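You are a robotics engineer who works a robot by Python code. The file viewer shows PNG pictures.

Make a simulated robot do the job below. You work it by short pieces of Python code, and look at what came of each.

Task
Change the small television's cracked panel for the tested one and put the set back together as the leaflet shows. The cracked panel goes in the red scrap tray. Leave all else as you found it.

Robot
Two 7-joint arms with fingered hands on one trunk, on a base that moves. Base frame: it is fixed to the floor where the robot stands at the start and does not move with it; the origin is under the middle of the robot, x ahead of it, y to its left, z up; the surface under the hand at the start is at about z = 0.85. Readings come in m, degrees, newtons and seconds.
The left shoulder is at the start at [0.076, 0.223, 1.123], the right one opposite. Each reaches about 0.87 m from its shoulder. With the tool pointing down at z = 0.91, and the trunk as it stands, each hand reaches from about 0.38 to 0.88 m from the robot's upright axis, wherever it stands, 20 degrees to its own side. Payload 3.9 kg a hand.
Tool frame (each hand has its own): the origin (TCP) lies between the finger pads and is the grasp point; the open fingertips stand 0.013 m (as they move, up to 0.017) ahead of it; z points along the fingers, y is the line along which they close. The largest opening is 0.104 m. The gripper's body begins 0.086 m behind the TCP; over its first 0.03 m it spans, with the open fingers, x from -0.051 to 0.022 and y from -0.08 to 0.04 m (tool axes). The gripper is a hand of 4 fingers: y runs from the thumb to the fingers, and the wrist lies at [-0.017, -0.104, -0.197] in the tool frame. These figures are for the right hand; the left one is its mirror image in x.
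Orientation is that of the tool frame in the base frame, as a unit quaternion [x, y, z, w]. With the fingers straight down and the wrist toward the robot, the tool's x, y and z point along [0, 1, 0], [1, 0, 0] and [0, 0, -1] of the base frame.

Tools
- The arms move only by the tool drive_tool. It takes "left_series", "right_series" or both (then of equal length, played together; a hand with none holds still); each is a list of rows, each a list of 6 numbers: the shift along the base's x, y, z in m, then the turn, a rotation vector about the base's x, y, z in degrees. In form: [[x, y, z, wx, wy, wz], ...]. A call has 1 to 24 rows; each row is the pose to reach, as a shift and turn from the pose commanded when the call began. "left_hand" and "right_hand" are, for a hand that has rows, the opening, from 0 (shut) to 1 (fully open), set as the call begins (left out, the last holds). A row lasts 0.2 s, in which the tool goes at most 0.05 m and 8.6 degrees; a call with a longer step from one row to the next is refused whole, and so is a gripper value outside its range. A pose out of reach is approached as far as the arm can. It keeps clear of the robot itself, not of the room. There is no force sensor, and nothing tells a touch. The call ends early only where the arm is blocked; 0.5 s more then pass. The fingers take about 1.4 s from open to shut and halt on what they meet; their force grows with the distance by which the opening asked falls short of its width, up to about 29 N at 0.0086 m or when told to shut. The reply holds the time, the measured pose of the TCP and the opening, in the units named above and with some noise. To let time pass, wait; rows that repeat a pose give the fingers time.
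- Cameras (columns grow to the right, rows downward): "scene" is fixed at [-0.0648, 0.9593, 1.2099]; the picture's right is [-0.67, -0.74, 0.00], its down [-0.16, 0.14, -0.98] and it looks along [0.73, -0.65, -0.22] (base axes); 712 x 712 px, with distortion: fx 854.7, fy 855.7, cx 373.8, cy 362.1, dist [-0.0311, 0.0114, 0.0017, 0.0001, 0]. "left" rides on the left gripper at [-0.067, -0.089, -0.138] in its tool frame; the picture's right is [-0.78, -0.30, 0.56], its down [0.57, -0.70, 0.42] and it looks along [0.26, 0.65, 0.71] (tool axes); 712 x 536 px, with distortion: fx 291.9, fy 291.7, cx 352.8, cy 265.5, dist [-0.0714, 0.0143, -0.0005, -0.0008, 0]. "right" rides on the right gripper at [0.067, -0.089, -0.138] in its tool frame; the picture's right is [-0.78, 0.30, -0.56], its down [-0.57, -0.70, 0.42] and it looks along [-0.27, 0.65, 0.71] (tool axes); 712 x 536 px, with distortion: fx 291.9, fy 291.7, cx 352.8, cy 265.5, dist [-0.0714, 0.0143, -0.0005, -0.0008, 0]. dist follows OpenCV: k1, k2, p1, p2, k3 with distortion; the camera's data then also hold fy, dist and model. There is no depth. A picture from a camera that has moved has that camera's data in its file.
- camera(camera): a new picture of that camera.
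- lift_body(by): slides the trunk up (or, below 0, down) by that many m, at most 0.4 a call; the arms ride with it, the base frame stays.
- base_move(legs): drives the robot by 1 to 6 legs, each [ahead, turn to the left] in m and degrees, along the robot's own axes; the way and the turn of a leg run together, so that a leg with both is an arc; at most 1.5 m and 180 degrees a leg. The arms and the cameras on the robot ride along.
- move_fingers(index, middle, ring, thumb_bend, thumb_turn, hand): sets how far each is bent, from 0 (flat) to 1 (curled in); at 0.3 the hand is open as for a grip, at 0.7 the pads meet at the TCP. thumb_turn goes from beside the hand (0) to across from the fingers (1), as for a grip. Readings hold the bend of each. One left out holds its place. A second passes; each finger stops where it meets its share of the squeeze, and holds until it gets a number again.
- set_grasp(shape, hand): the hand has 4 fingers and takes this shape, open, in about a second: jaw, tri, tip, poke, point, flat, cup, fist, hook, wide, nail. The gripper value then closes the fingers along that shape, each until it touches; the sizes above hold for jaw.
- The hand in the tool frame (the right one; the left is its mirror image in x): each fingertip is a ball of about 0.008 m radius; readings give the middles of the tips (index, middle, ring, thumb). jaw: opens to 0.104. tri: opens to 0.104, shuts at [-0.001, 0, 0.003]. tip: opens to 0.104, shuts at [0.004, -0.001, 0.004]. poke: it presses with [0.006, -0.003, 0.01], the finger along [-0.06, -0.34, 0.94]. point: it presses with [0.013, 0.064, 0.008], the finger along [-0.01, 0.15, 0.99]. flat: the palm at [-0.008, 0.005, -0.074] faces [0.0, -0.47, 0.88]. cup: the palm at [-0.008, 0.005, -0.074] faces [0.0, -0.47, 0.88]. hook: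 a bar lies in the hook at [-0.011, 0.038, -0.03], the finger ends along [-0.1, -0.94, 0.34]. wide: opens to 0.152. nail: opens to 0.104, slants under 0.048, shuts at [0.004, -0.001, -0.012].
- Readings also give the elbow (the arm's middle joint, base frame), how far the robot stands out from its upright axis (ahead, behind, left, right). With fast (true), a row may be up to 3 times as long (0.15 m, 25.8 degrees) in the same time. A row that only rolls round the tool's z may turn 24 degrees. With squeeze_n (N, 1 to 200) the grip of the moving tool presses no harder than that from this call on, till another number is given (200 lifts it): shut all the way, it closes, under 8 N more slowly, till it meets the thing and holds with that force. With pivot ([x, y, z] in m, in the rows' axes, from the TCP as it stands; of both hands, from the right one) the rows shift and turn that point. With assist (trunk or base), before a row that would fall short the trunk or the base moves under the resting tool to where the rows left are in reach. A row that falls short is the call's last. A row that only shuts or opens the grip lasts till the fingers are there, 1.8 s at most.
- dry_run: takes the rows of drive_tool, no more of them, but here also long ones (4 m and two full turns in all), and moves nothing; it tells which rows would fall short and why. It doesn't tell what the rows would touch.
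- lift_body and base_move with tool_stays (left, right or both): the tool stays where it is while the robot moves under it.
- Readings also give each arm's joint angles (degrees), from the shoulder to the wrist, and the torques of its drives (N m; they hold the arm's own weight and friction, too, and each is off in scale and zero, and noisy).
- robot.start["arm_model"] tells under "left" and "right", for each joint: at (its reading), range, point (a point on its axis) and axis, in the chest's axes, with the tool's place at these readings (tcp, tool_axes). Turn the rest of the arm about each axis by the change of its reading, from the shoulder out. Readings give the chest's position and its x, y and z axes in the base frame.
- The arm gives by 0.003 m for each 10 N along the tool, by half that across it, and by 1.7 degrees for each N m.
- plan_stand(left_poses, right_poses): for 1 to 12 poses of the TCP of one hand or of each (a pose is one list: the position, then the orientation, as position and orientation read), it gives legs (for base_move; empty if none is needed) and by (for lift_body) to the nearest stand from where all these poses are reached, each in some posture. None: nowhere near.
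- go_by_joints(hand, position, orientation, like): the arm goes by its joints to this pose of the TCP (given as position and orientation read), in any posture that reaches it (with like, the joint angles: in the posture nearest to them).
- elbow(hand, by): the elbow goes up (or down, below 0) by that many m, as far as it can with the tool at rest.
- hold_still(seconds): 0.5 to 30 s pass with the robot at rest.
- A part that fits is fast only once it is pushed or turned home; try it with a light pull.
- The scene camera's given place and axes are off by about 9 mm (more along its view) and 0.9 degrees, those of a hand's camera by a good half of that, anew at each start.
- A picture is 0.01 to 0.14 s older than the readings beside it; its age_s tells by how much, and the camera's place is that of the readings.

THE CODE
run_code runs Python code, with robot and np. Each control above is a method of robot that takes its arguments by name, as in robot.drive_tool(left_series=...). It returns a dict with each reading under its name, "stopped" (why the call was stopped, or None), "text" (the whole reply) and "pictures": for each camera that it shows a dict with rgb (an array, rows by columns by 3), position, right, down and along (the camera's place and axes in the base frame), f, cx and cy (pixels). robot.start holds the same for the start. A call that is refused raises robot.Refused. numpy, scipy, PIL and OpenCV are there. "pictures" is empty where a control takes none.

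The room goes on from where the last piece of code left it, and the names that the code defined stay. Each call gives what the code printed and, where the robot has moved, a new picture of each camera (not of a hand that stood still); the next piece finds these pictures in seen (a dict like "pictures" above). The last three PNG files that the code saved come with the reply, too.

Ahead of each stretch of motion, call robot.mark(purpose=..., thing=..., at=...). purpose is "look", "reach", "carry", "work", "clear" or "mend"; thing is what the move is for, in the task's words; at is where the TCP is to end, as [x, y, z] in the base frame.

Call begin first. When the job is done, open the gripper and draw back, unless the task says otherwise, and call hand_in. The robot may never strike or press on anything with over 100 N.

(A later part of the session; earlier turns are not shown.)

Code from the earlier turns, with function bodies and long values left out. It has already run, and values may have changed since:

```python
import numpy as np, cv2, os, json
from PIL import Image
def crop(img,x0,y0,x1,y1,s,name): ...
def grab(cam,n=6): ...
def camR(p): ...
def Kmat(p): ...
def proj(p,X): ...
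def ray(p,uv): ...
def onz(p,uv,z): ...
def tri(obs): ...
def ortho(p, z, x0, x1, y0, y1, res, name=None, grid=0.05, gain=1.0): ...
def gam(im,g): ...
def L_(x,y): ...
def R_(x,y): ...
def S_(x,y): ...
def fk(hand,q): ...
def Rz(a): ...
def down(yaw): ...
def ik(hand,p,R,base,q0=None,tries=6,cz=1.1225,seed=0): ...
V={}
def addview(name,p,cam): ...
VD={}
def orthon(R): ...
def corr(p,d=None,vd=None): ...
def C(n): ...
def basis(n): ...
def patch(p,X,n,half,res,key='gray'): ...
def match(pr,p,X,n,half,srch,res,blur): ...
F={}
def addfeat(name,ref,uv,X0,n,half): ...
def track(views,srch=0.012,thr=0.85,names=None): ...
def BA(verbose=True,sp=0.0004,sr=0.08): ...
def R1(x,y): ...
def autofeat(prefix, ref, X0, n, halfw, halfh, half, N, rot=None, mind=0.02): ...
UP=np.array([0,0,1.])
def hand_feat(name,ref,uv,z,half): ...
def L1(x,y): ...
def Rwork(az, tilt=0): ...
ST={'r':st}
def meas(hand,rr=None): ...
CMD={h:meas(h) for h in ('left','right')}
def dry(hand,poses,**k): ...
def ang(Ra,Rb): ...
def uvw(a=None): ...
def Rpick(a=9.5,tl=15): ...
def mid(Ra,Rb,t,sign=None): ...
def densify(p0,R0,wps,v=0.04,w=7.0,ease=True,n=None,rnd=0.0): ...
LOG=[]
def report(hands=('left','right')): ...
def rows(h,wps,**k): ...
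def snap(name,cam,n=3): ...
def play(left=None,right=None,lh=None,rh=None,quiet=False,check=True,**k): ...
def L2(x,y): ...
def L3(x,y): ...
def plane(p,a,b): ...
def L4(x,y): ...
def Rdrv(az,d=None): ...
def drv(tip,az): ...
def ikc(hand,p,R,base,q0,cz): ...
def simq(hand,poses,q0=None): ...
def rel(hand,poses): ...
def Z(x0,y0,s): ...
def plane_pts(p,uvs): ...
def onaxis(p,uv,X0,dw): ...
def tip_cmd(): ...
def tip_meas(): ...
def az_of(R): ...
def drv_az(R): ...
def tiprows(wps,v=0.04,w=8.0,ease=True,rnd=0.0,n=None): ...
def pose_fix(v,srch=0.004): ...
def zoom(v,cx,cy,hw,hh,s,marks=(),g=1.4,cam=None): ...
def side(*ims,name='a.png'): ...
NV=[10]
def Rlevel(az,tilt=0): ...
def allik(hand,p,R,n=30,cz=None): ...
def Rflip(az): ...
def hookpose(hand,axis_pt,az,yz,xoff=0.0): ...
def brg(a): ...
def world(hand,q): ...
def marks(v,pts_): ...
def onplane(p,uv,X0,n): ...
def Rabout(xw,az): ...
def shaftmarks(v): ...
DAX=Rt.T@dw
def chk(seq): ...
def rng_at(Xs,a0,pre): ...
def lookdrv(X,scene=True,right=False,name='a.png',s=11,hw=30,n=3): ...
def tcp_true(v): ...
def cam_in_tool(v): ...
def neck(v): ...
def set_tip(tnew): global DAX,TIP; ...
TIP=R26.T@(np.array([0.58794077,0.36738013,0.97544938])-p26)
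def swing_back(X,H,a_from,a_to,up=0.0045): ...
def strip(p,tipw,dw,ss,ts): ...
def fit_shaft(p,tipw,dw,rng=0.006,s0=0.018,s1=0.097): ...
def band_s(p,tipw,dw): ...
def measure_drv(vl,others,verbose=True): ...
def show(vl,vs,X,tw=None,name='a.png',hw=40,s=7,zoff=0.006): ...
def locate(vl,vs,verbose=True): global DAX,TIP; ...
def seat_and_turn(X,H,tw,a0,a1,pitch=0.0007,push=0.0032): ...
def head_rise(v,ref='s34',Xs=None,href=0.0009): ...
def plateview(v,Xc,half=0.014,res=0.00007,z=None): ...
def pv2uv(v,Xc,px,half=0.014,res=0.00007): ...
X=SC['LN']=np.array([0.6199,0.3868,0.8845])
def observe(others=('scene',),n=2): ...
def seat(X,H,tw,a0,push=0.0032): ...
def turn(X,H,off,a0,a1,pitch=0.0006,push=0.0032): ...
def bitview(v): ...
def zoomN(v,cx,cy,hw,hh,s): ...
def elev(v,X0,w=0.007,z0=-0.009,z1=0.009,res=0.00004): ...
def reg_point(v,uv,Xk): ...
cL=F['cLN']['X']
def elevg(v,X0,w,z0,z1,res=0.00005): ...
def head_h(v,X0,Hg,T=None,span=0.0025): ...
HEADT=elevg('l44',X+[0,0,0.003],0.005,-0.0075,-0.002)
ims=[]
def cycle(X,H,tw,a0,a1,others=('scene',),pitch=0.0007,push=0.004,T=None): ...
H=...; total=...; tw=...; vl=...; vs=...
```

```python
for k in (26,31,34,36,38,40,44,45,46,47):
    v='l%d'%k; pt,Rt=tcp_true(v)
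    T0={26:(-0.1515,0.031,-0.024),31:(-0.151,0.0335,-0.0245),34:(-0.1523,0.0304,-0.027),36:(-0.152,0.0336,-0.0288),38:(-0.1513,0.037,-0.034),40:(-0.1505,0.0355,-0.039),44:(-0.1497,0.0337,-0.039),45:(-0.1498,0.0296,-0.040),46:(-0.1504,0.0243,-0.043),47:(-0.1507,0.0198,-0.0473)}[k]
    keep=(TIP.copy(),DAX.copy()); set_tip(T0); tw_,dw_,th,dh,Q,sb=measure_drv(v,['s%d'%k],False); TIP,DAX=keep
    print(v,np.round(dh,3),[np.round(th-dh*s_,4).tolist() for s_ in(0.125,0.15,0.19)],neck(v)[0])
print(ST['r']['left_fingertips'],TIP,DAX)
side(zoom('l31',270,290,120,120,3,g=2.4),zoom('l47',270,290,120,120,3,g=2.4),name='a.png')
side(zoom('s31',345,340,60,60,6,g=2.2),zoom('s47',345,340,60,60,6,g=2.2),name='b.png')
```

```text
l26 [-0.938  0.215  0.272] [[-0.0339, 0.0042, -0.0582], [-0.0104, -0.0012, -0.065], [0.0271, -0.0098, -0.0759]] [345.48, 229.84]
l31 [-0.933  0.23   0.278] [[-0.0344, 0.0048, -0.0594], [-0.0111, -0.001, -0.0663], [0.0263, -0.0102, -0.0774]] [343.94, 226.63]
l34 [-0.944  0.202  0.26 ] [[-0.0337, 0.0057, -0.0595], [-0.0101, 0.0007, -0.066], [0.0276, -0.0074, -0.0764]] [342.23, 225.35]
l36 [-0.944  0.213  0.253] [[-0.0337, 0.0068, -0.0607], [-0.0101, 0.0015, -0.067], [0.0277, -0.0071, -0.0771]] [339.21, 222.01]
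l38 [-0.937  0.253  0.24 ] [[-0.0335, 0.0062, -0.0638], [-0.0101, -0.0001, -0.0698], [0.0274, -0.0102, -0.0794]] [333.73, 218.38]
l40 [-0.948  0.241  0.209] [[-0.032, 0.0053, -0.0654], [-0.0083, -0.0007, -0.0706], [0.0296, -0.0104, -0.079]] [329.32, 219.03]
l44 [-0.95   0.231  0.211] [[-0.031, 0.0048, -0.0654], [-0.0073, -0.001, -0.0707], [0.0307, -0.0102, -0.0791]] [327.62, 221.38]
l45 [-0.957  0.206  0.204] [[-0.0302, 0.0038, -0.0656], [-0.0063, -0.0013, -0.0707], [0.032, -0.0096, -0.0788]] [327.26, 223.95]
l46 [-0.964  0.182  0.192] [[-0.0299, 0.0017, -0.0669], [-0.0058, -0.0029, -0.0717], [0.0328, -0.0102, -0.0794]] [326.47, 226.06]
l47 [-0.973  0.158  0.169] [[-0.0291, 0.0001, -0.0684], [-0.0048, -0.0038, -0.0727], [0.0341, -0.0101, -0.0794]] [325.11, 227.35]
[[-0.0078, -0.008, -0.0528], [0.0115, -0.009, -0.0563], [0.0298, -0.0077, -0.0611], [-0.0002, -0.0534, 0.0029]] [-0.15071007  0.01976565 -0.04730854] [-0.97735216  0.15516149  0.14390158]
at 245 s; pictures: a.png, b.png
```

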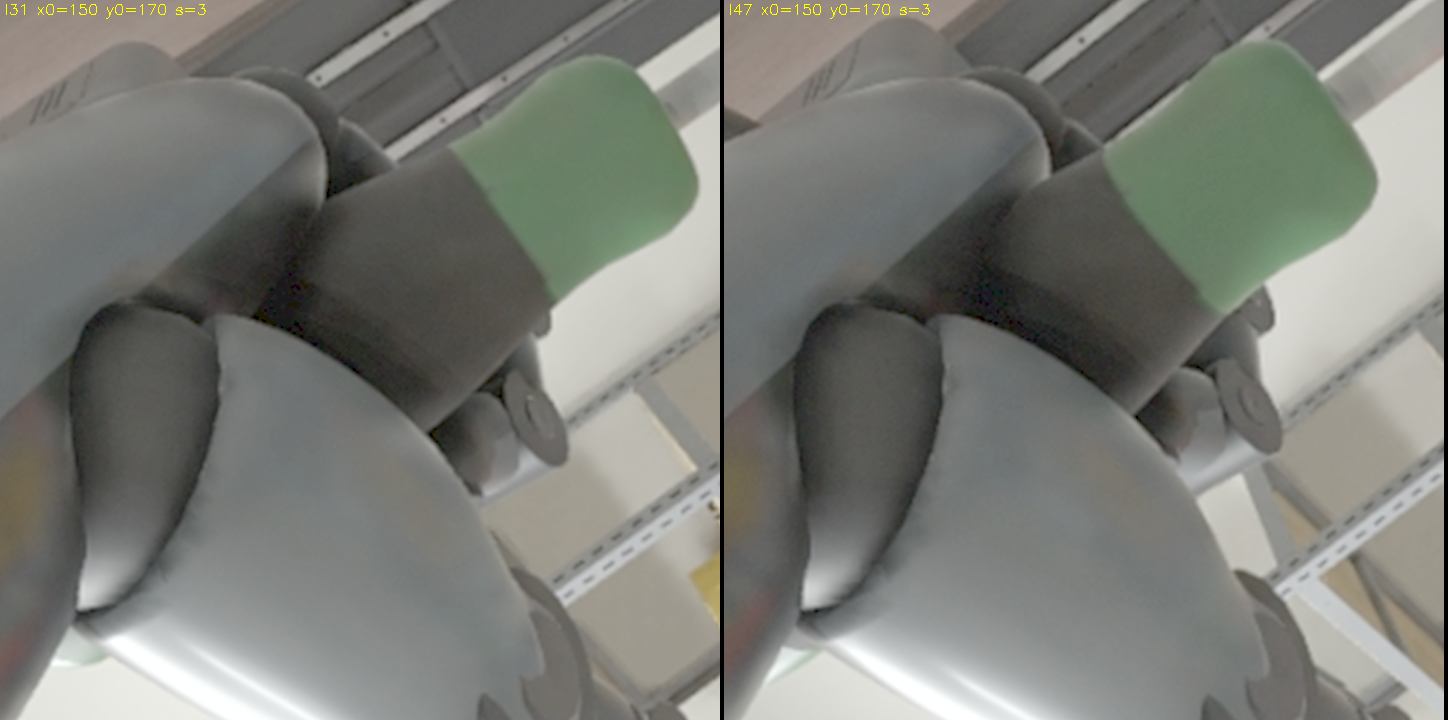

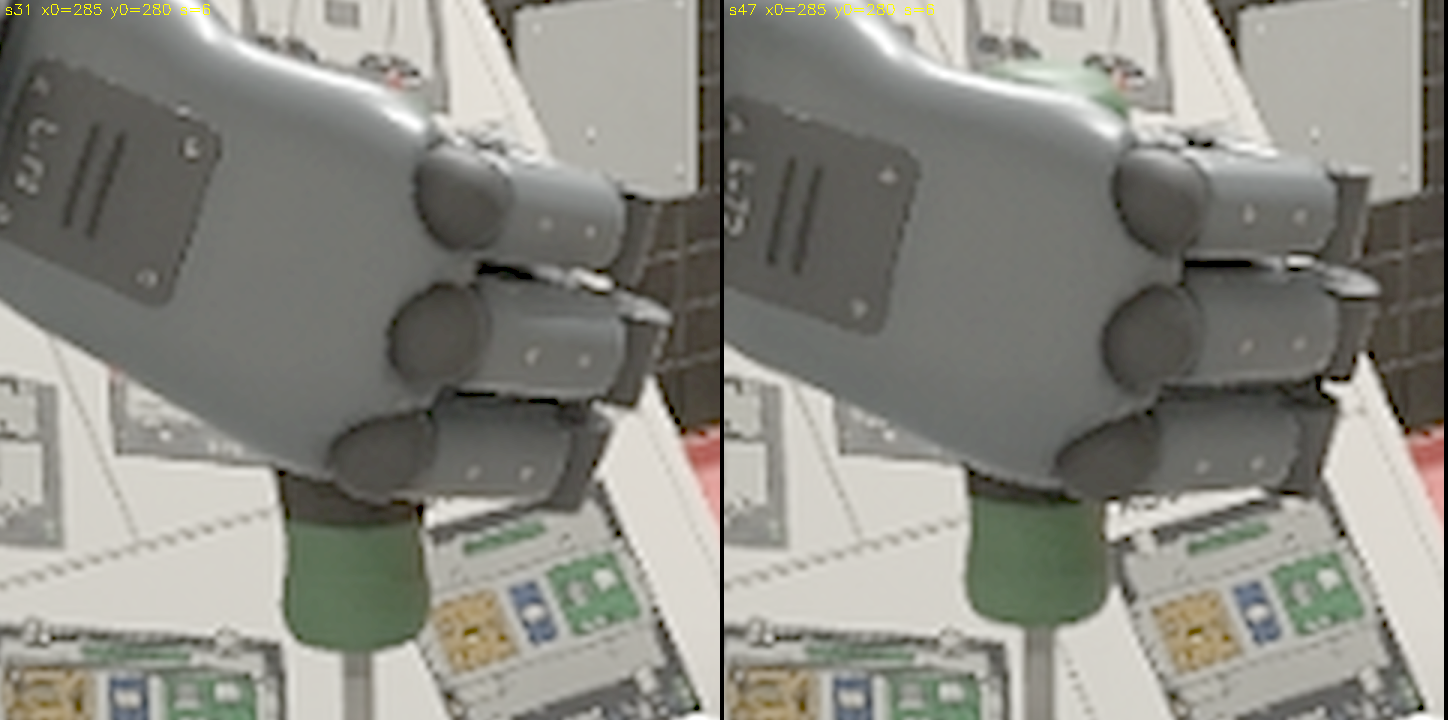

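```python
robot.mark(purpose="mend",thing="screwdriver (loose in the fist)",at=list(np.round(CMD['left'][0],3)))
rr=robot.move_fingers(thumb_bend=1.0,hand='left'); ST['r']=rr; print(rr['left_bend'],rr['time_s'])
for i in range(4):
    b=rr['left_bend'][3]; rr=robot.hold_still(seconds=0.8); ST['r']=rr; print(rr['left_bend'],rr['left_fingertips'])
    if rr['left_bend'][3]-b<0.03: break
vl,vs=observe(n=3); tw_,dw_,th,dh,Q,sb=measure_drv(vl,vs); print([np.round(th-dh*s_,4).tolist() for s_ in(0.125,0.15,0.19)])
side(zoom('l47',270,290,120,120,3,g=2.4),zoom(vl,270,290,120,120,3,g=2.4),name='a.png')
```

```text
[0.98, 0.99, 0.99, 0.38, 0.99] 245.8
[0.98, 0.99, 1.0, 0.44, 0.99] [[-0.0081, -0.006, -0.0534], [0.011, -0.0073, -0.0554], [0.0297, -0.0099, -0.0609], [-0.0003, -0.0352, -0.0005]]
[0.98, 0.99, 1.0, 0.5, 0.99] [[-0.0081, -0.006, -0.0534], [0.011, -0.0073, -0.0554], [0.0297, -0.0099, -0.0609], [-0.003, -0.0272, -0.005]]
[0.98, 0.99, 1.0, 0.5, 1.0] [[-0.0081, -0.006, -0.0534], [0.011, -0.0073, -0.0554], [0.0297, -0.0099, -0.0609], [-0.0041, -0.0203, -0.012]]
l48 q [4.5 3. ] R [0.00315, 0.00285] band 0.1266 tip in hand [-0.1509  0.0196 -0.0499] dir [-0.976  0.152  0.153]
[[-0.0288, 0.0006, -0.0691], [-0.0044, -0.0032, -0.0729], [0.0347, -0.0093, -0.0791]]
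at 248 s; pictures: scene, left, a.png
```

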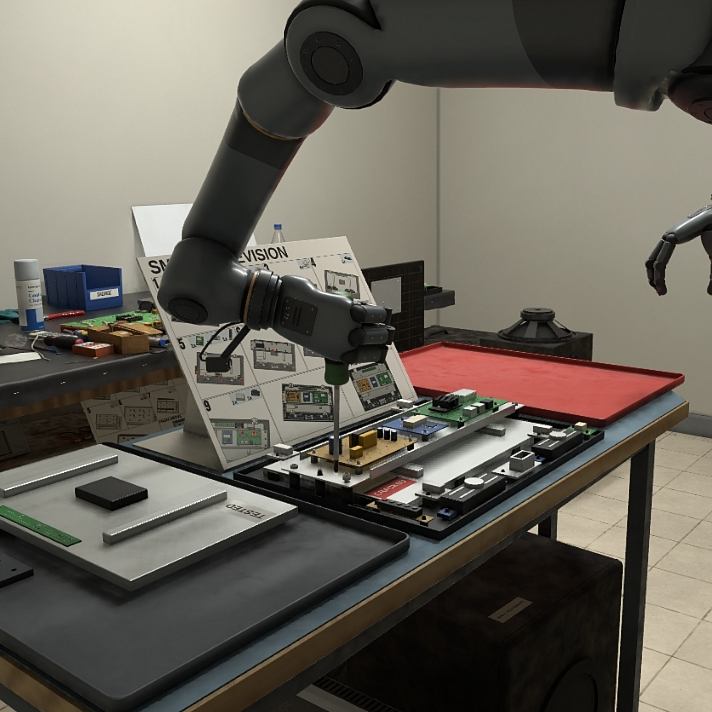

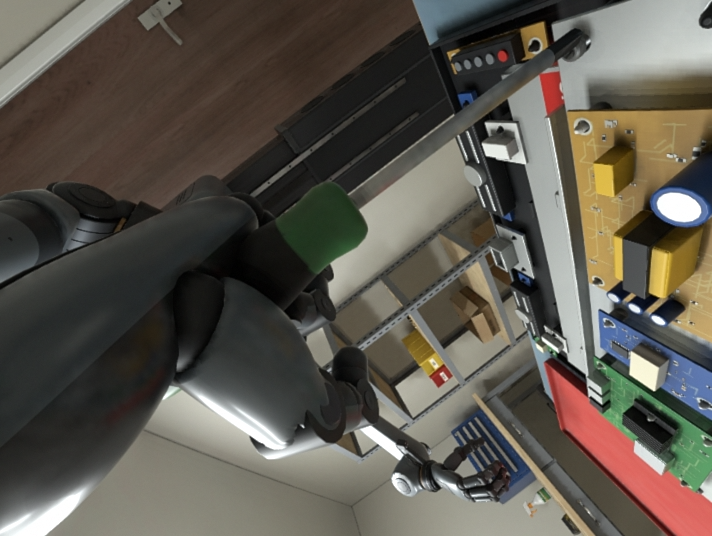

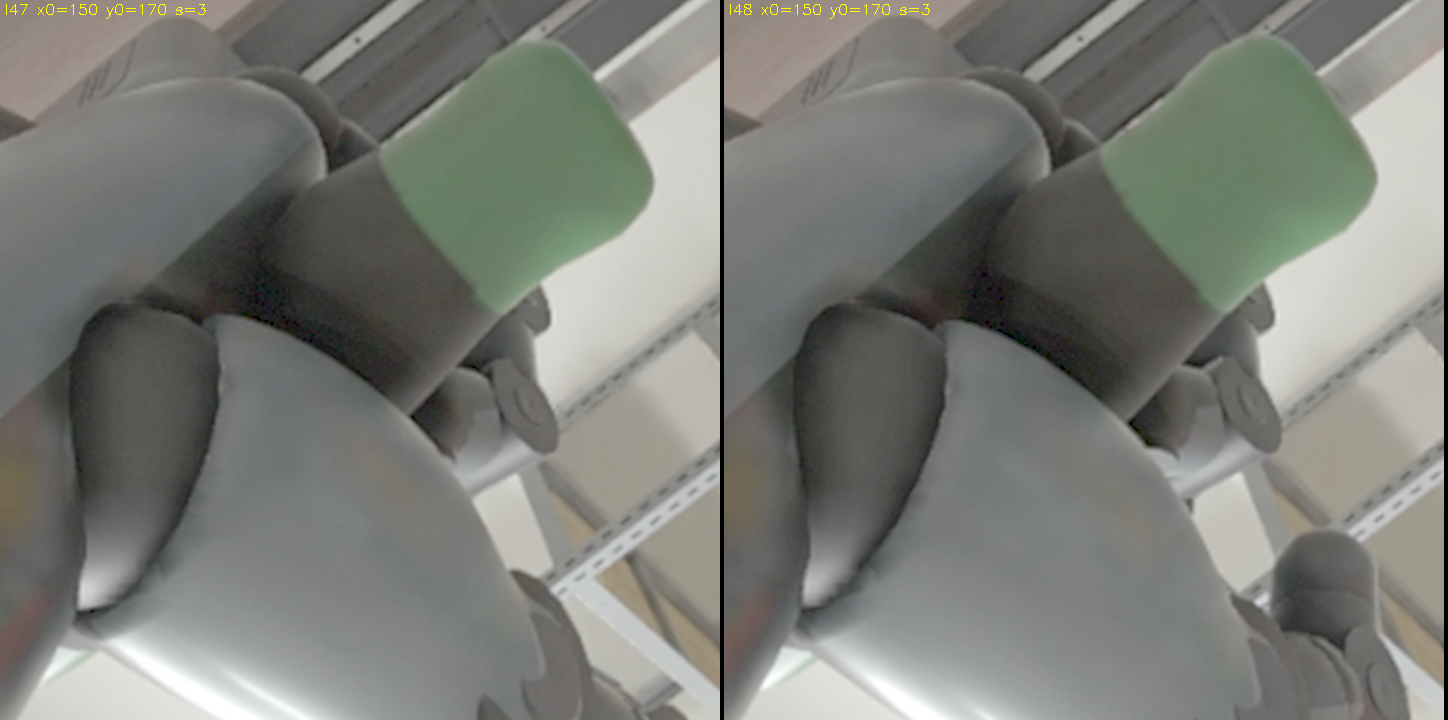

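```python
set_tip(th); DAX=dh
for i in range(2):
    rr=robot.hold_still(seconds=1.5); ST['r']=rr; print(rr['left_bend'],rr['left_fingertips'])
    vl,vs=observe(n=3); tw_,dw_,th,dh,Q,sb=measure_drv(vl,vs); TIP,DAX=th,dh; print([np.round(th-dh*s_,4).tolist() for s_ in(0.125,0.15,0.19)],neck(vl))
side(zoom('l48',270,290,120,120,3,g=2.4),zoom(vl,270,290,120,120,3,g=2.4),name='a.png')
```

```text
[0.98, 1.0, 1.0, 1.0, 1.0] [[-0.0079, -0.0058, -0.0546], [0.011, -0.0057, -0.0547], [0.0293, -0.009, -0.0607], [-0.0057, -0.0118, -0.0259]]
l49 q [4.9 2.7] R [0.00315, 0.003] band 0.1265 tip in hand [-0.1513  0.0176 -0.0516] dir [-0.98   0.139  0.142]
[[-0.0288, 0.0001, -0.0694], [-0.0043, -0.0033, -0.073], [0.0349, -0.0089, -0.0787]] ([324.28, 226.24], 4736)
[0.98, 1.0, 1.0, 1.0, 1.0] [[-0.0079, -0.0058, -0.0546], [0.011, -0.0057, -0.0547], [0.0293, -0.009, -0.0607], [-0.0057, -0.0118, -0.0259]]
l50 q [5.8 2.6] R [0.00315, 0.00315] band 0.1261 tip in hand [-0.1515  0.0179 -0.0522] dir [-0.978  0.15   0.144]
[[-0.0293, -0.0008, -0.0702], [-0.0048, -0.0046, -0.0738], [0.0343, -0.0106, -0.0795]] ([324.2, 225.85], 4731)
at 251 s; pictures: scene, left, a.png
```

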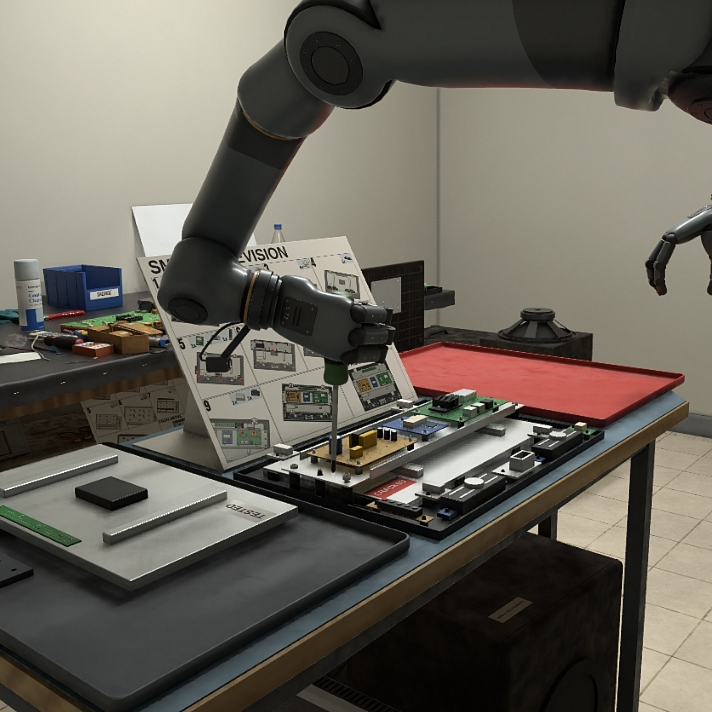

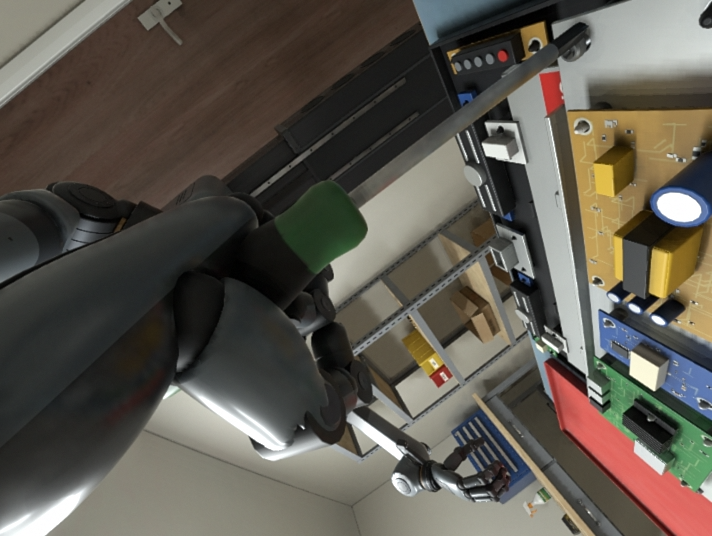

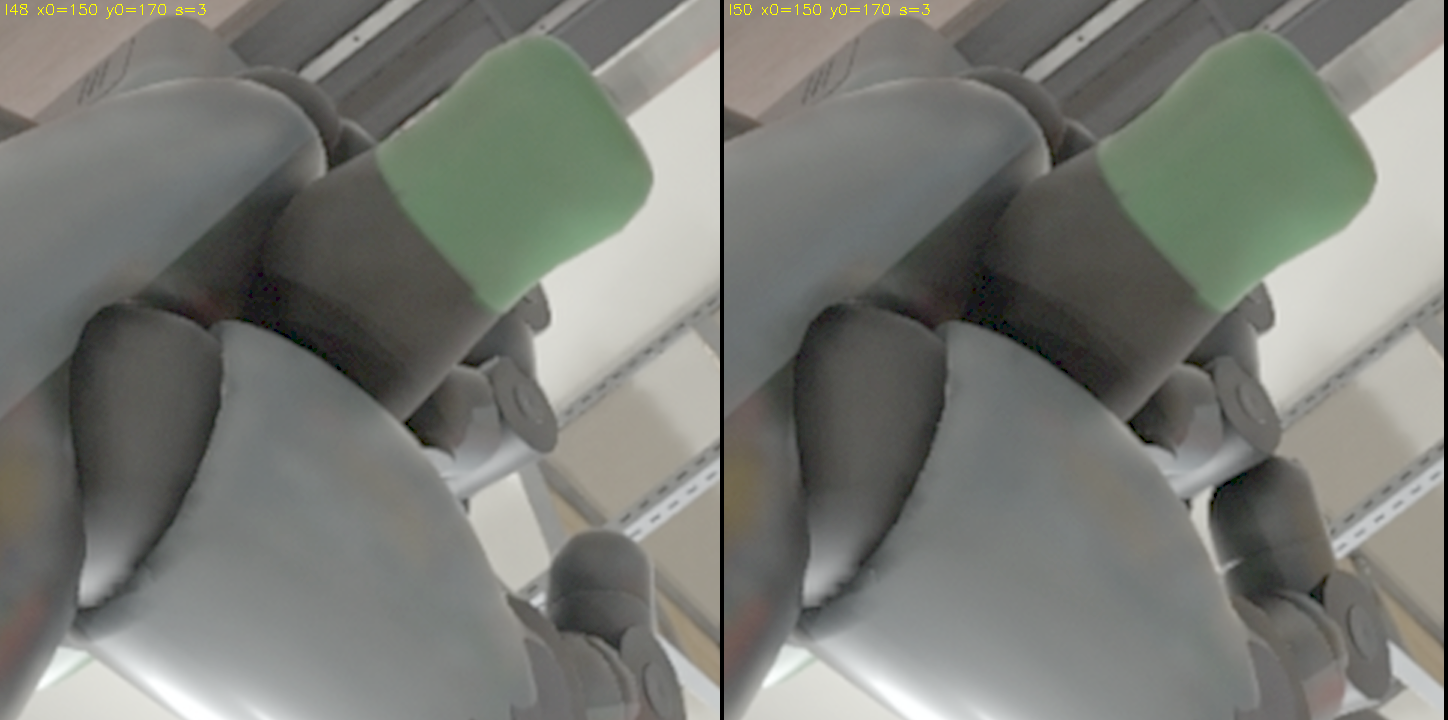

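```python
robot.mark(purpose="work",thing="near left chassis screw",at=list(np.round(drv(X,175)[0],3)))
DAX=np.array([-0.979,0.144,0.143]); DAX/=np.linalg.norm(DAX); tw=tw_; H=0.0035
print(np.round((tw-X)*1e3,1),np.round((tip_cmd()-X)*1e3,1))
off=(tip_cmd()-tw)*[0.9,0.9,0]
play(tiprows([(X+off+[0,0,H+0.004],-92,0.005)]),quiet=True); vl,vs=observe(); tw=locate(vl,vs); print(np.round((tw-X)*1e3,1),head_h(vl,X,H))
ims=[elev(vl,X+[0,0,0.006],z0=-0.016,z1=0.018,res=0.00007)]
off=seat(X,H,tw,-92,0.004); vl,vs=observe(); ims.append(elev(vl,X+[0,0,0.006],z0=-0.016,z1=0.018,res=0.00007))
def st_(vl): 
    pt,Rt=tcp_true(vl); print(vl,'rigid tip-X',np.round((pt+Rt@TIP-X)*1e3,1),'cmd',np.round((tip_cmd()-X)*1e3,1),ST['r']['left_joint angles'],ST['r']['left_joint torques'])
st_(vl); sims=[zoom(vs[0],346,468,8,16,14,g=1.2)]
for a in(-2,88,178):
    play(tiprows([(X+[0,0,H-0.004+0.0002*(a+92)/90],a)],w=8.3),quiet=True); vl,vs=observe(); st_(vl)
    ims.append(elev(vl,X+[0,0,0.006],z0=-0.016,z1=0.018,res=0.00007)); sims.append(zoom(vs[0],346,468,8,16,14,g=1.2))
side(*ims,name='e.png'); side(*sims,name='d.png')
```

```text
[ 9.7 11.2 10.1] [ 7.3  8.5 10.6]
l51 q [5.5 3.1] R [0.003, 0.0027] band 0.1266 tip in hand [-0.1514  0.0177 -0.0533] dir [-0.982  0.141  0.127]
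[1.4 0.5 7.7] (0.0034, 0.00030000000000000014, 0.8308014273643494)
l52 rigid tip-X [-0.3  1.4  3.8] cmd [-3.1 -1.8 -0.5] [92.1, 39.3, -129.1, 56.6, -162.5, -103.8, 135.8] [14.16, 4.24, 1.39, -2.74, -0.61, 0.55, 0.07]
l53 rigid tip-X [-0.3  4.   1.9] cmd [ 0.   0.  -0.3] [82.5, 77.9, -118.2, 103.7, -101.6, -33.1, 98.2] [10.0, 4.84, 4.8, -0.39, 1.22, 0.04, 0.42]
l54 rigid tip-X [-12.9  -3.4   1.5] cmd [ 0.   0.  -0.1] [42.0, 48.1, -77.1, 111.8, -17.4, -111.0, 18.5] [12.23, 5.41, 9.04, 0.4, -1.22, -1.38, 1.6]
Traceback (most recent call last):
  File "code86", line 12, in <module>
    play(tiprows([(X+[0,0,H-0.004+0.0002*(a+92)/90],a)],w=8.3),quiet=True); vl,vs=observe(); st_(vl)
    ~~~~^^^^^^^^^^^^^^^^^^^^^^^^^^^^^^^^^^^^^^^^^^^^^^^^^^^^^^^^^^^^^^^^^^
  File "code16", line 10, in play
    if 'fall short' in tx: raise RuntimeError(tx)
                           ^^^^^^^^^^^^^^^^^^^^^^
RuntimeError: left hand would fall short: row 7, 8, 9, 10, 11, 12, 13 (row 7: the arm would meet the robot's body; short by 0.01 m and 8.0 degrees; no clear posture reaches the last pose from here; it does with the base 0.1 m ahead and 0.0 to the left; it does with the tool turned by [2.0, -2.0, -15.0] degrees about the base axes; with assist the robot looks for a place from which the rows are in reach)
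left fingertips at the last pose, as now bent (base frame): [[0.6, 0.387, 1.028], [0.598, 0.386, 1.047], [0.605, 0.397, 1.067], [0.574, 0.379, 1.027]]
at 260 s; pictures: scene, left
```

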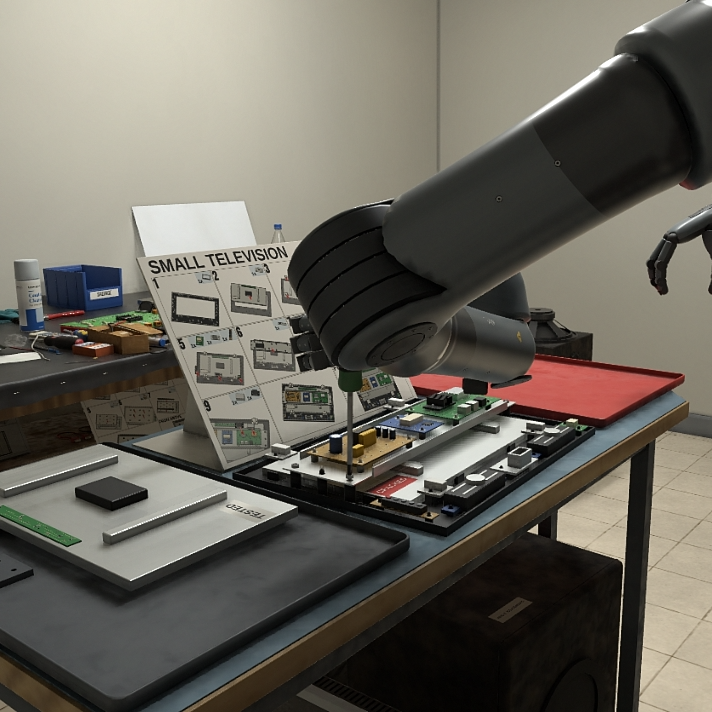

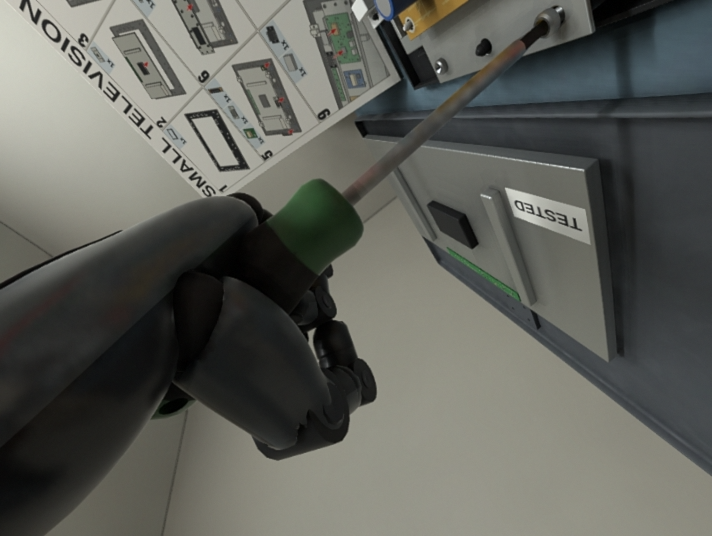

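```python
print(LOG[-2]); print(LOG[-1]); report(['left'])
side(*ims,name='e.png')
a=zoom('s51',420,460,200,90,3.4,g=1.4); b=zoom('s54',420,460,200,90,3.4,g=1.4); Image.fromarray(np.vstack([a,b])).save('a.png')
snap('r54','right'); Image.fromarray(np.vstack([zoom('r26',180,80,160,80,4),zoom('r54',180,80,160,80,4)])).save('b.png')
```

```text
time_s: 256.8
left_position: [0.6945, 0.3804, 1.0291]
left_orientation: [0.751, -0.084, 0.654, -0.028]
left_width: 0.0122
left_shape: fingers
left_bend: [0.97, 0.98, 0.99, 1.0, 0.99]
left_fingertips: [[-0.0075, -0.0044, -0.0518], [0.0107, -0.0066, -0.0534], [0.0295, -0.0117, -0.0588], [-0.0057, -0.0118, -0.0259]]
left_joint angles: [82.5, 77.9, -118.2, 103.7, -101.6, -33.1, 98.2]
left_joint torques: [10.0, 4.84, 4.8, -0.39, 1.22, 0.04, 0.42]
left_elbow: [0.3324, 0.6475, 1.3408]
right_position: [0.6018, -0.3273, 1.0294]
right_orientation: [0.459, 0.888, 0.003, -0.002]
right_width: 0.0618
right_shape: jaw
right_bend: [0.46, 0.46, 0.46, 0.47, 1.0]
right_fingertips: [[0.0099, 0.039, 0.0042], [-0.0111, 0.039, 0.0041], [-0.0328, 0.0386, 0.0012], [0.0, -0.0403, 0.003]]
right_joint angles: [-43.0, 97.9, 14.3, 82.4, -35.0, 47.2, 106.2]
right_joint torques: [6.43, 10.88, 9.12, -2.52, 0.8, -0.22, 0.04]
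right_elbow: [0.2054, -0.3349, 1.327]
left joints allow a turn about the tool's z of: [20.0, -240.0]
trunk travel left (down, up): [-0.735, 0.205]
robot x, y, heading: [0.1183, 0.1756, 4.3]
stands out: [0.591, 0.235, 0.535, 0.699]
chest position: [0.1161, 0.1733, 1.2838]
chest axes: [[0.9972, 0.0747, 0.0004], [-0.0747, 0.9972, 0.0003], [-0.0003, -0.0003, 1.0]]
time_s: 259.9
left_position: [0.6261, 0.4565, 1.0298]
left_orientation: [0.611, 0.447, 0.448, -0.475]
left_width: 0.0118
left_shape: fingers
left_bend: [0.97, 0.98, 1.0, 1.0, 0.98]
left_fingertips: [[-0.0075, -0.0044, -0.0518], [0.0106, -0.0084, -0.0528], [0.0309, -0.0008, -0.0624], [-0.0071, -0.0129, -0.0268]]
left_joint angles: [42.0, 48.1, -77.1, 111.8, -17.4, -111.0, 18.5]
left_joint torques: [12.23, 5.41, 9.04, 0.4, -1.22, -1.38, 1.6]
left_elbow: [0.3507, 0.5872, 1.1408]
right_position: [0.6005, -0.3283, 1.0306]
right_orientation: [0.461, 0.888, 0.004, -0.001]
right_width: 0.0618
right_shape: jaw
right_bend: [0.46, 0.46, 0.46, 0.47, 1.0]
right_fingertips: [[0.0099, 0.039, 0.0042], [-0.0111, 0.039, 0.0041], [-0.0328, 0.0386, 0.0012], [0.0, -0.0403, 0.003]]
right_joint angles: [-43.3, 97.9, 14.7, 82.4, -35.1, 47.3, 106.4]
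right_joint torques: [7.8, 11.76, 9.66, -2.68, 0.99, -0.24, -0.05]
right_elbow: [0.2021, -0.332, 1.3258]
left joints allow a turn about the tool's z of: [160.0, -110.0]
trunk travel left (down, up): [-0.735, 0.205]
robot x, y, heading: [0.1182, 0.1756, 4.2]
stands out: [0.56, 0.235, 0.458, 0.7]
chest position: [0.113, 0.1721, 1.2818]
chest axes: [[0.9973, 0.0739, 0.0018], [-0.0739, 0.9973, 0.0013], [-0.0017, -0.0014, 1.0]]
left p [0.6261 0.4565 1.0298] err mm [-0.8 -3.8  1.8] deg [-0.41  2.17 -5.44] w 0.0118 q [42.0, 48.1, -77.1, 111.8, -17.4, -111.0, 18.5] tq [12.23, 5.41, 9.04, 0.4, -1.22, -1.38, 1.6]
t 259.9 stopped None chest [0.113, 0.1721, 1.2818]
at 260 s; pictures: e.png, a.png, b.png
```

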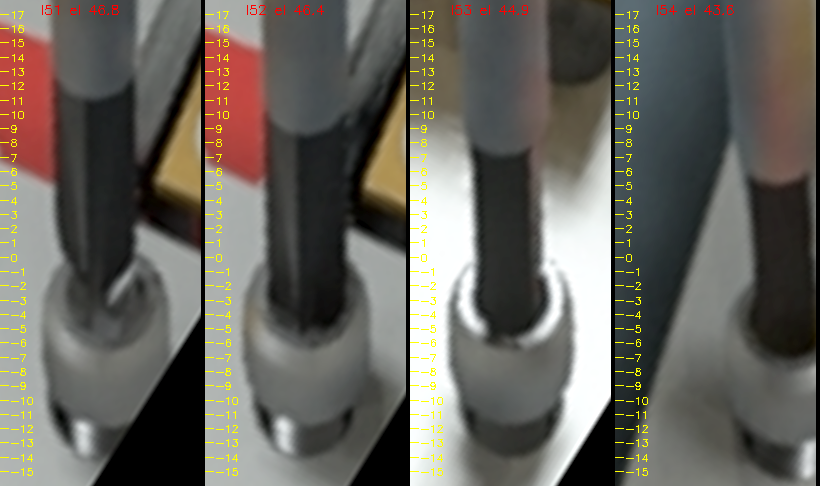

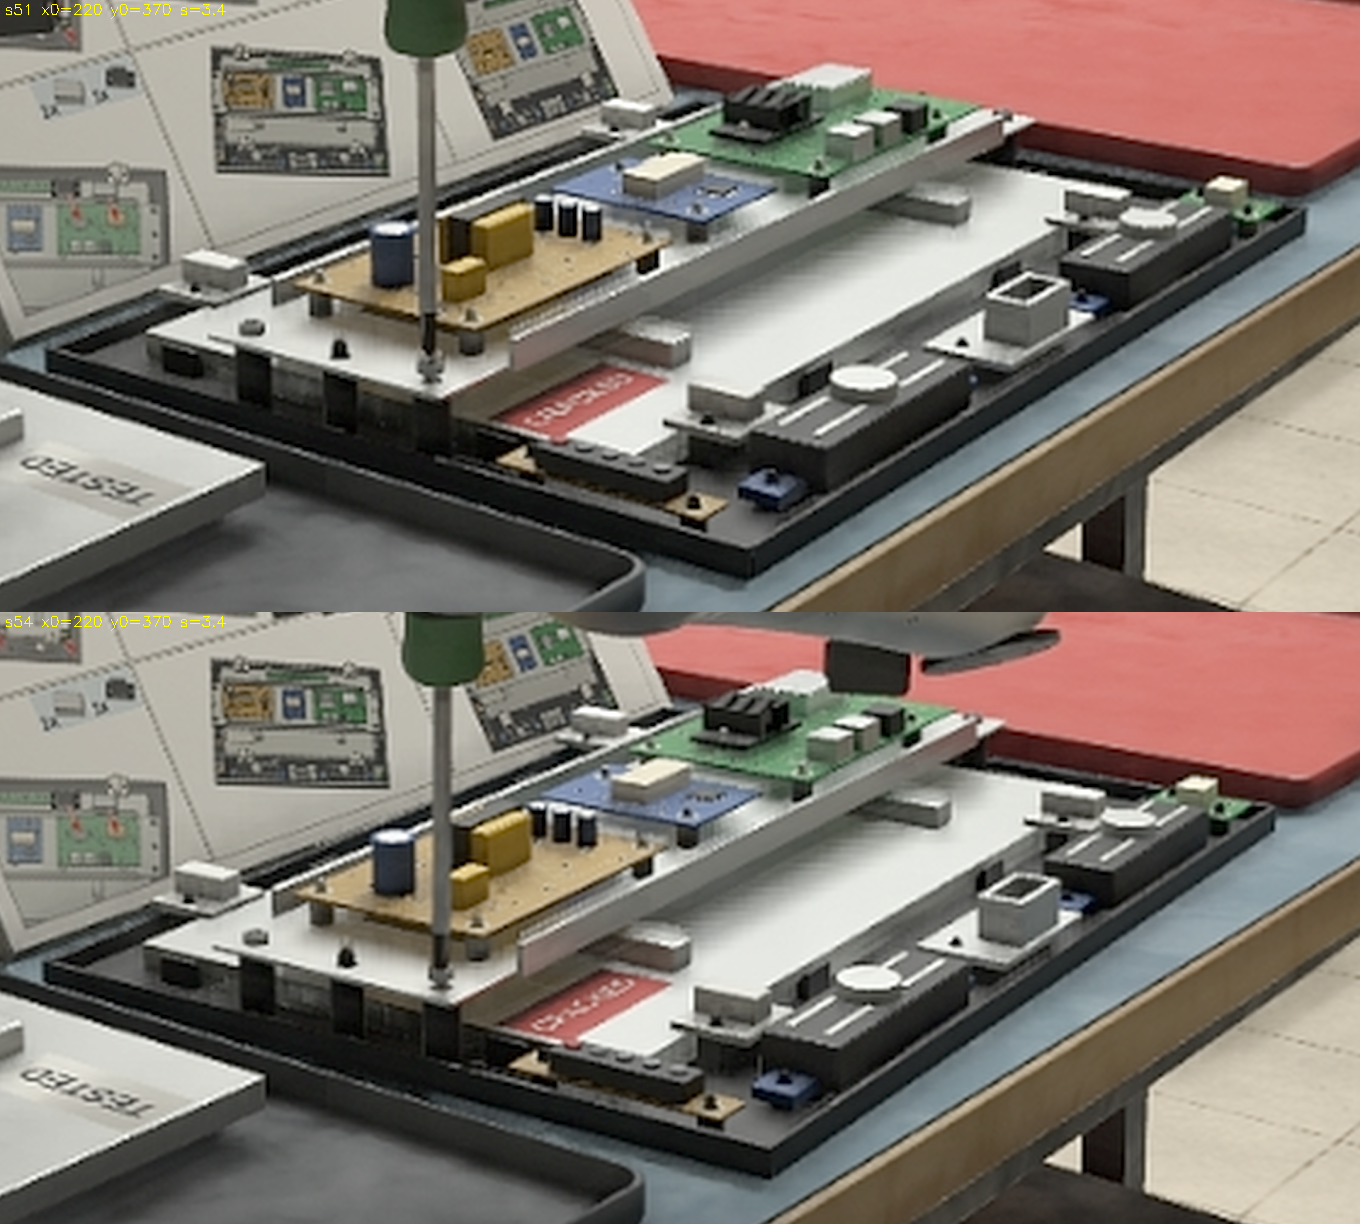

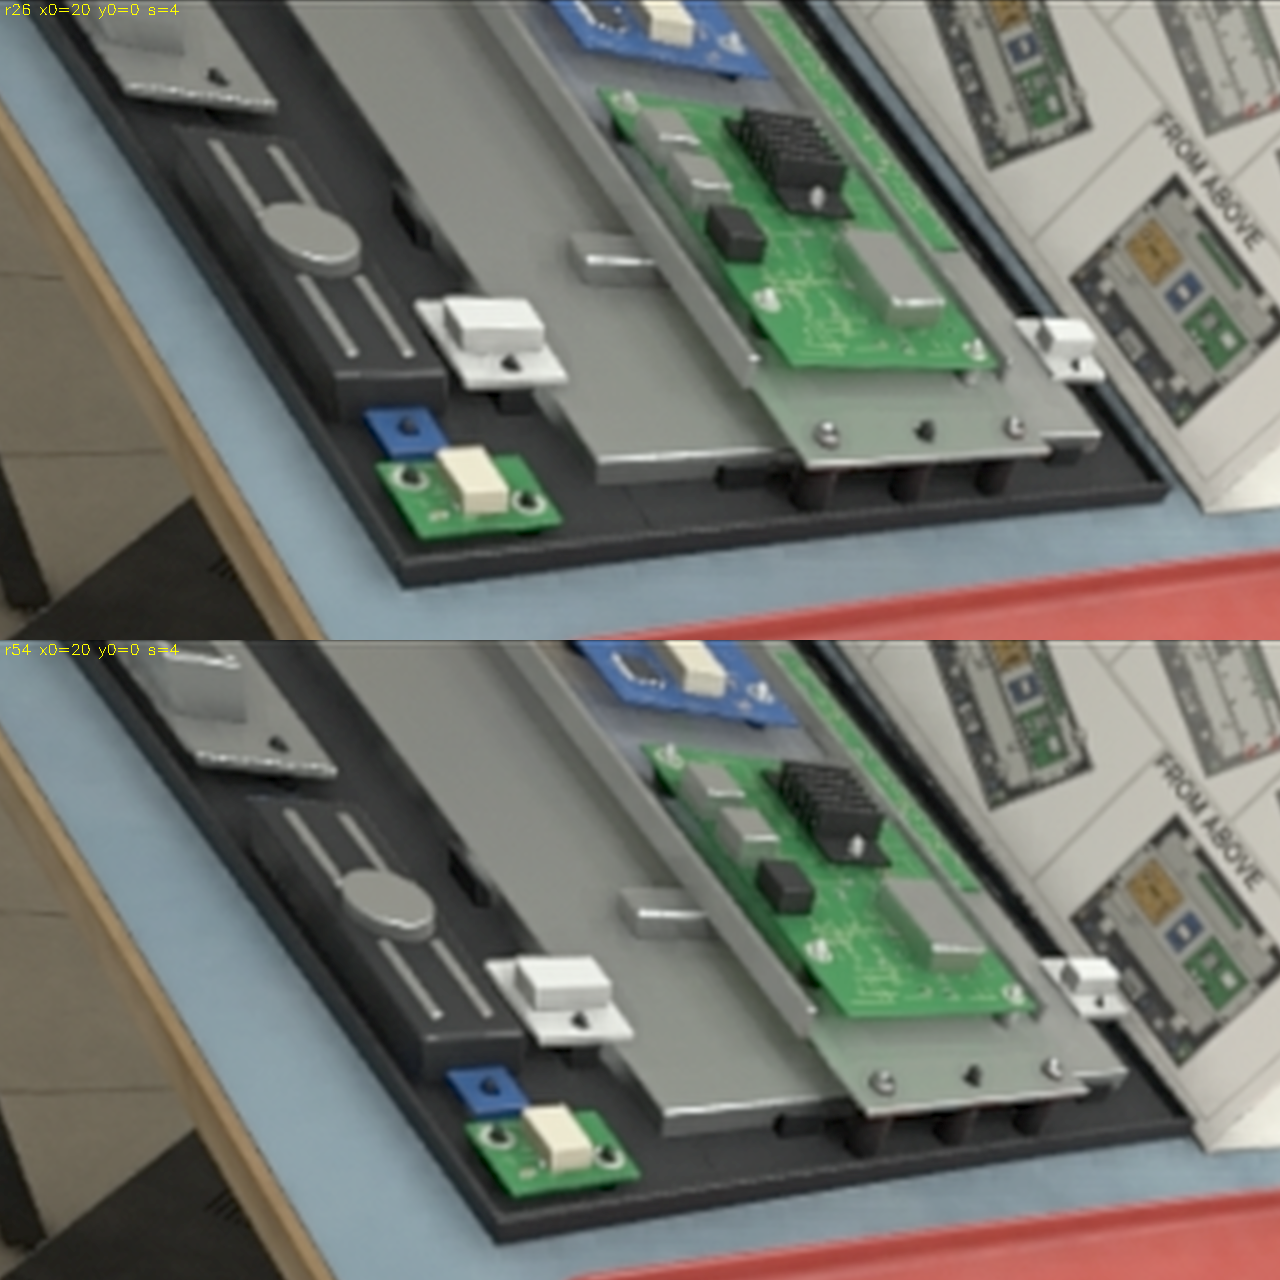

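```python
import inspect
NV[0]=55
for c in('left','scene','right'): snap(c[0]+'55',c,4)
Image.fromarray(gam(V['s55']['rgb'],1.2)).resize((1068,1068),Image.LANCZOS).save('s55.png')
Image.fromarray(gam(V['l55']['rgb'],1.3)).resize((1424,1072),Image.LANCZOS).save('l55.png')
Image.fromarray(gam(V['r55']['rgb'],1.3)).resize((1424,1072),Image.LANCZOS).save('r55.png')
print(list(F.keys()))
print(list(V.keys()))
```

```text
['scrLF', 'scrLN', 'scrRF', 'scrRN', 'dowL', 'dowR', 'frFL', 'frNL', 'frFR', 'frNR', 'spkR', 'cap', 'lf0', 'lf1', 'lf2', 'lf3', 'lf4', 'lf5', 'lf6', 'lf7', 'lf8', 'lf9', 'lf10', 'lf11', 'lf12', 'lf13', 'lf14', 'lf15', 'lf16', 'lf17', 'lf18', 'lf19', 'lf20', 'lf21', 'lf22', 'lf23', 'lf24', 'lf25', 'lf26', 'lf27', 'lf28', 'lf29', 'lf30', 'lf31', 'lf32', 'lf33', 'lf34', 'lf35', 'lf36', 'lf37', 'lf38', 'lf39', 'lf40', 'lf41', 'lf42', 'lf43', 'lf44', 'lf45', 'lf46', 'lf47', 'lf48', 'lf49', 'lf50', 'lf51', 'lf52', 'lf53', 'lf54', 'lf55', 'lf56', 'lf57', 'lf58', 'lf59', 'crk1', 'crk2', 'spkL', 'pb1', 'pb2', 'pb3', 'pb4', 'tst1', 'tst2', 'gs1', 'gs2', 'key1', 'h1', 'h2', 'h3', 'h4', 'gs_0', 'gs_1', 'gs_2', 'gs_3', 'gs_4', 'gs_5', 'gs_6', 'mb0', 'mb1', 'mb2', 'mb3', 'mb4', 'mb5', 'mb6', 'mb7', 'mb8', 'mb9', 'mb10', 'mb11', 'mb12', 'mb13', 'pw0', 'pw1', 'pw2', 'pw3', 'pw4', 'pw5', 'pw6', 'pw7', 'pw8', 'pw9', 'pw10', 'pw11', 'pw12', 'pw13', 'pw14', 'pw15', 'pw16', 'pw17', 'pw18', 'pw19', 'pw20', 'pw21', 'pw22', 'pw23', 'pw24', 'pw25', 'pw26', 'pw27', 'pw28', 'pw29', 'cg0', 'cg1', 'cg2', 'cg3', 'cg4', 'cg5', 'cg6', 'cl0', 'cl1', 'cl2', 'pq0', 'pq1', 'pq2', 'pq3', 'pq4', 'pq5', 'pq6', 'pq7', 'pq8', 'pq9', 'pq10', 'pq11', 'pq12', 'pq13', 'pq14', 'pq15', 'pq16', 'pq17', 'cLN']
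['s0', 'l0', 'r0', 'l1', 'r1', 'l2', 'r2', 's2', 'l3', 's3', 'l4', 'l5', 'l6', 'l7', 'r7', 's7', 'l11', 's11', 'r11', 'l12', 's12', 'r12', 'l13', 's13', 'r13', 'l14', 's14', 'r14', 'l15', 's15', 'r15', 'l16', 's16', 'r16', 'l17', 's17', 'r18', 'l18', 's18', 'r19', 'l19', 's19', 'r20', 'l20', 's20', 'r21', 'l21', 's21', 'r22', 'l22', 's22', 'r23', 'l23', 's23', 'r24', 'l24', 's24', 'r25', 'l25', 's25', 'r26', 'l26', 's26', 'l31', 's31', 'l32', 's32', 'l33', 's33', 'l34', 's34', 'l35', 's35', 'l36', 's36', 'l37', 's37', 'l38', 's38', 'l39', 's39', 'l40', 's40', 'l41', 's41', 'l42', 's42', 'l43', 's43', 'l44', 's44', 'l45', 's45', 'l46', 's46', 'l47', 's47', 'l48', 's48', 'l49', 's49', 'l50', 's50', 'l51', 's51', 'l52', 's52', 'l53', 's53', 'l54', 's54', 'r54', 'l55', 's55', 'r55']
at 260 s; pictures: s55.png, l55.png, r55.png
```

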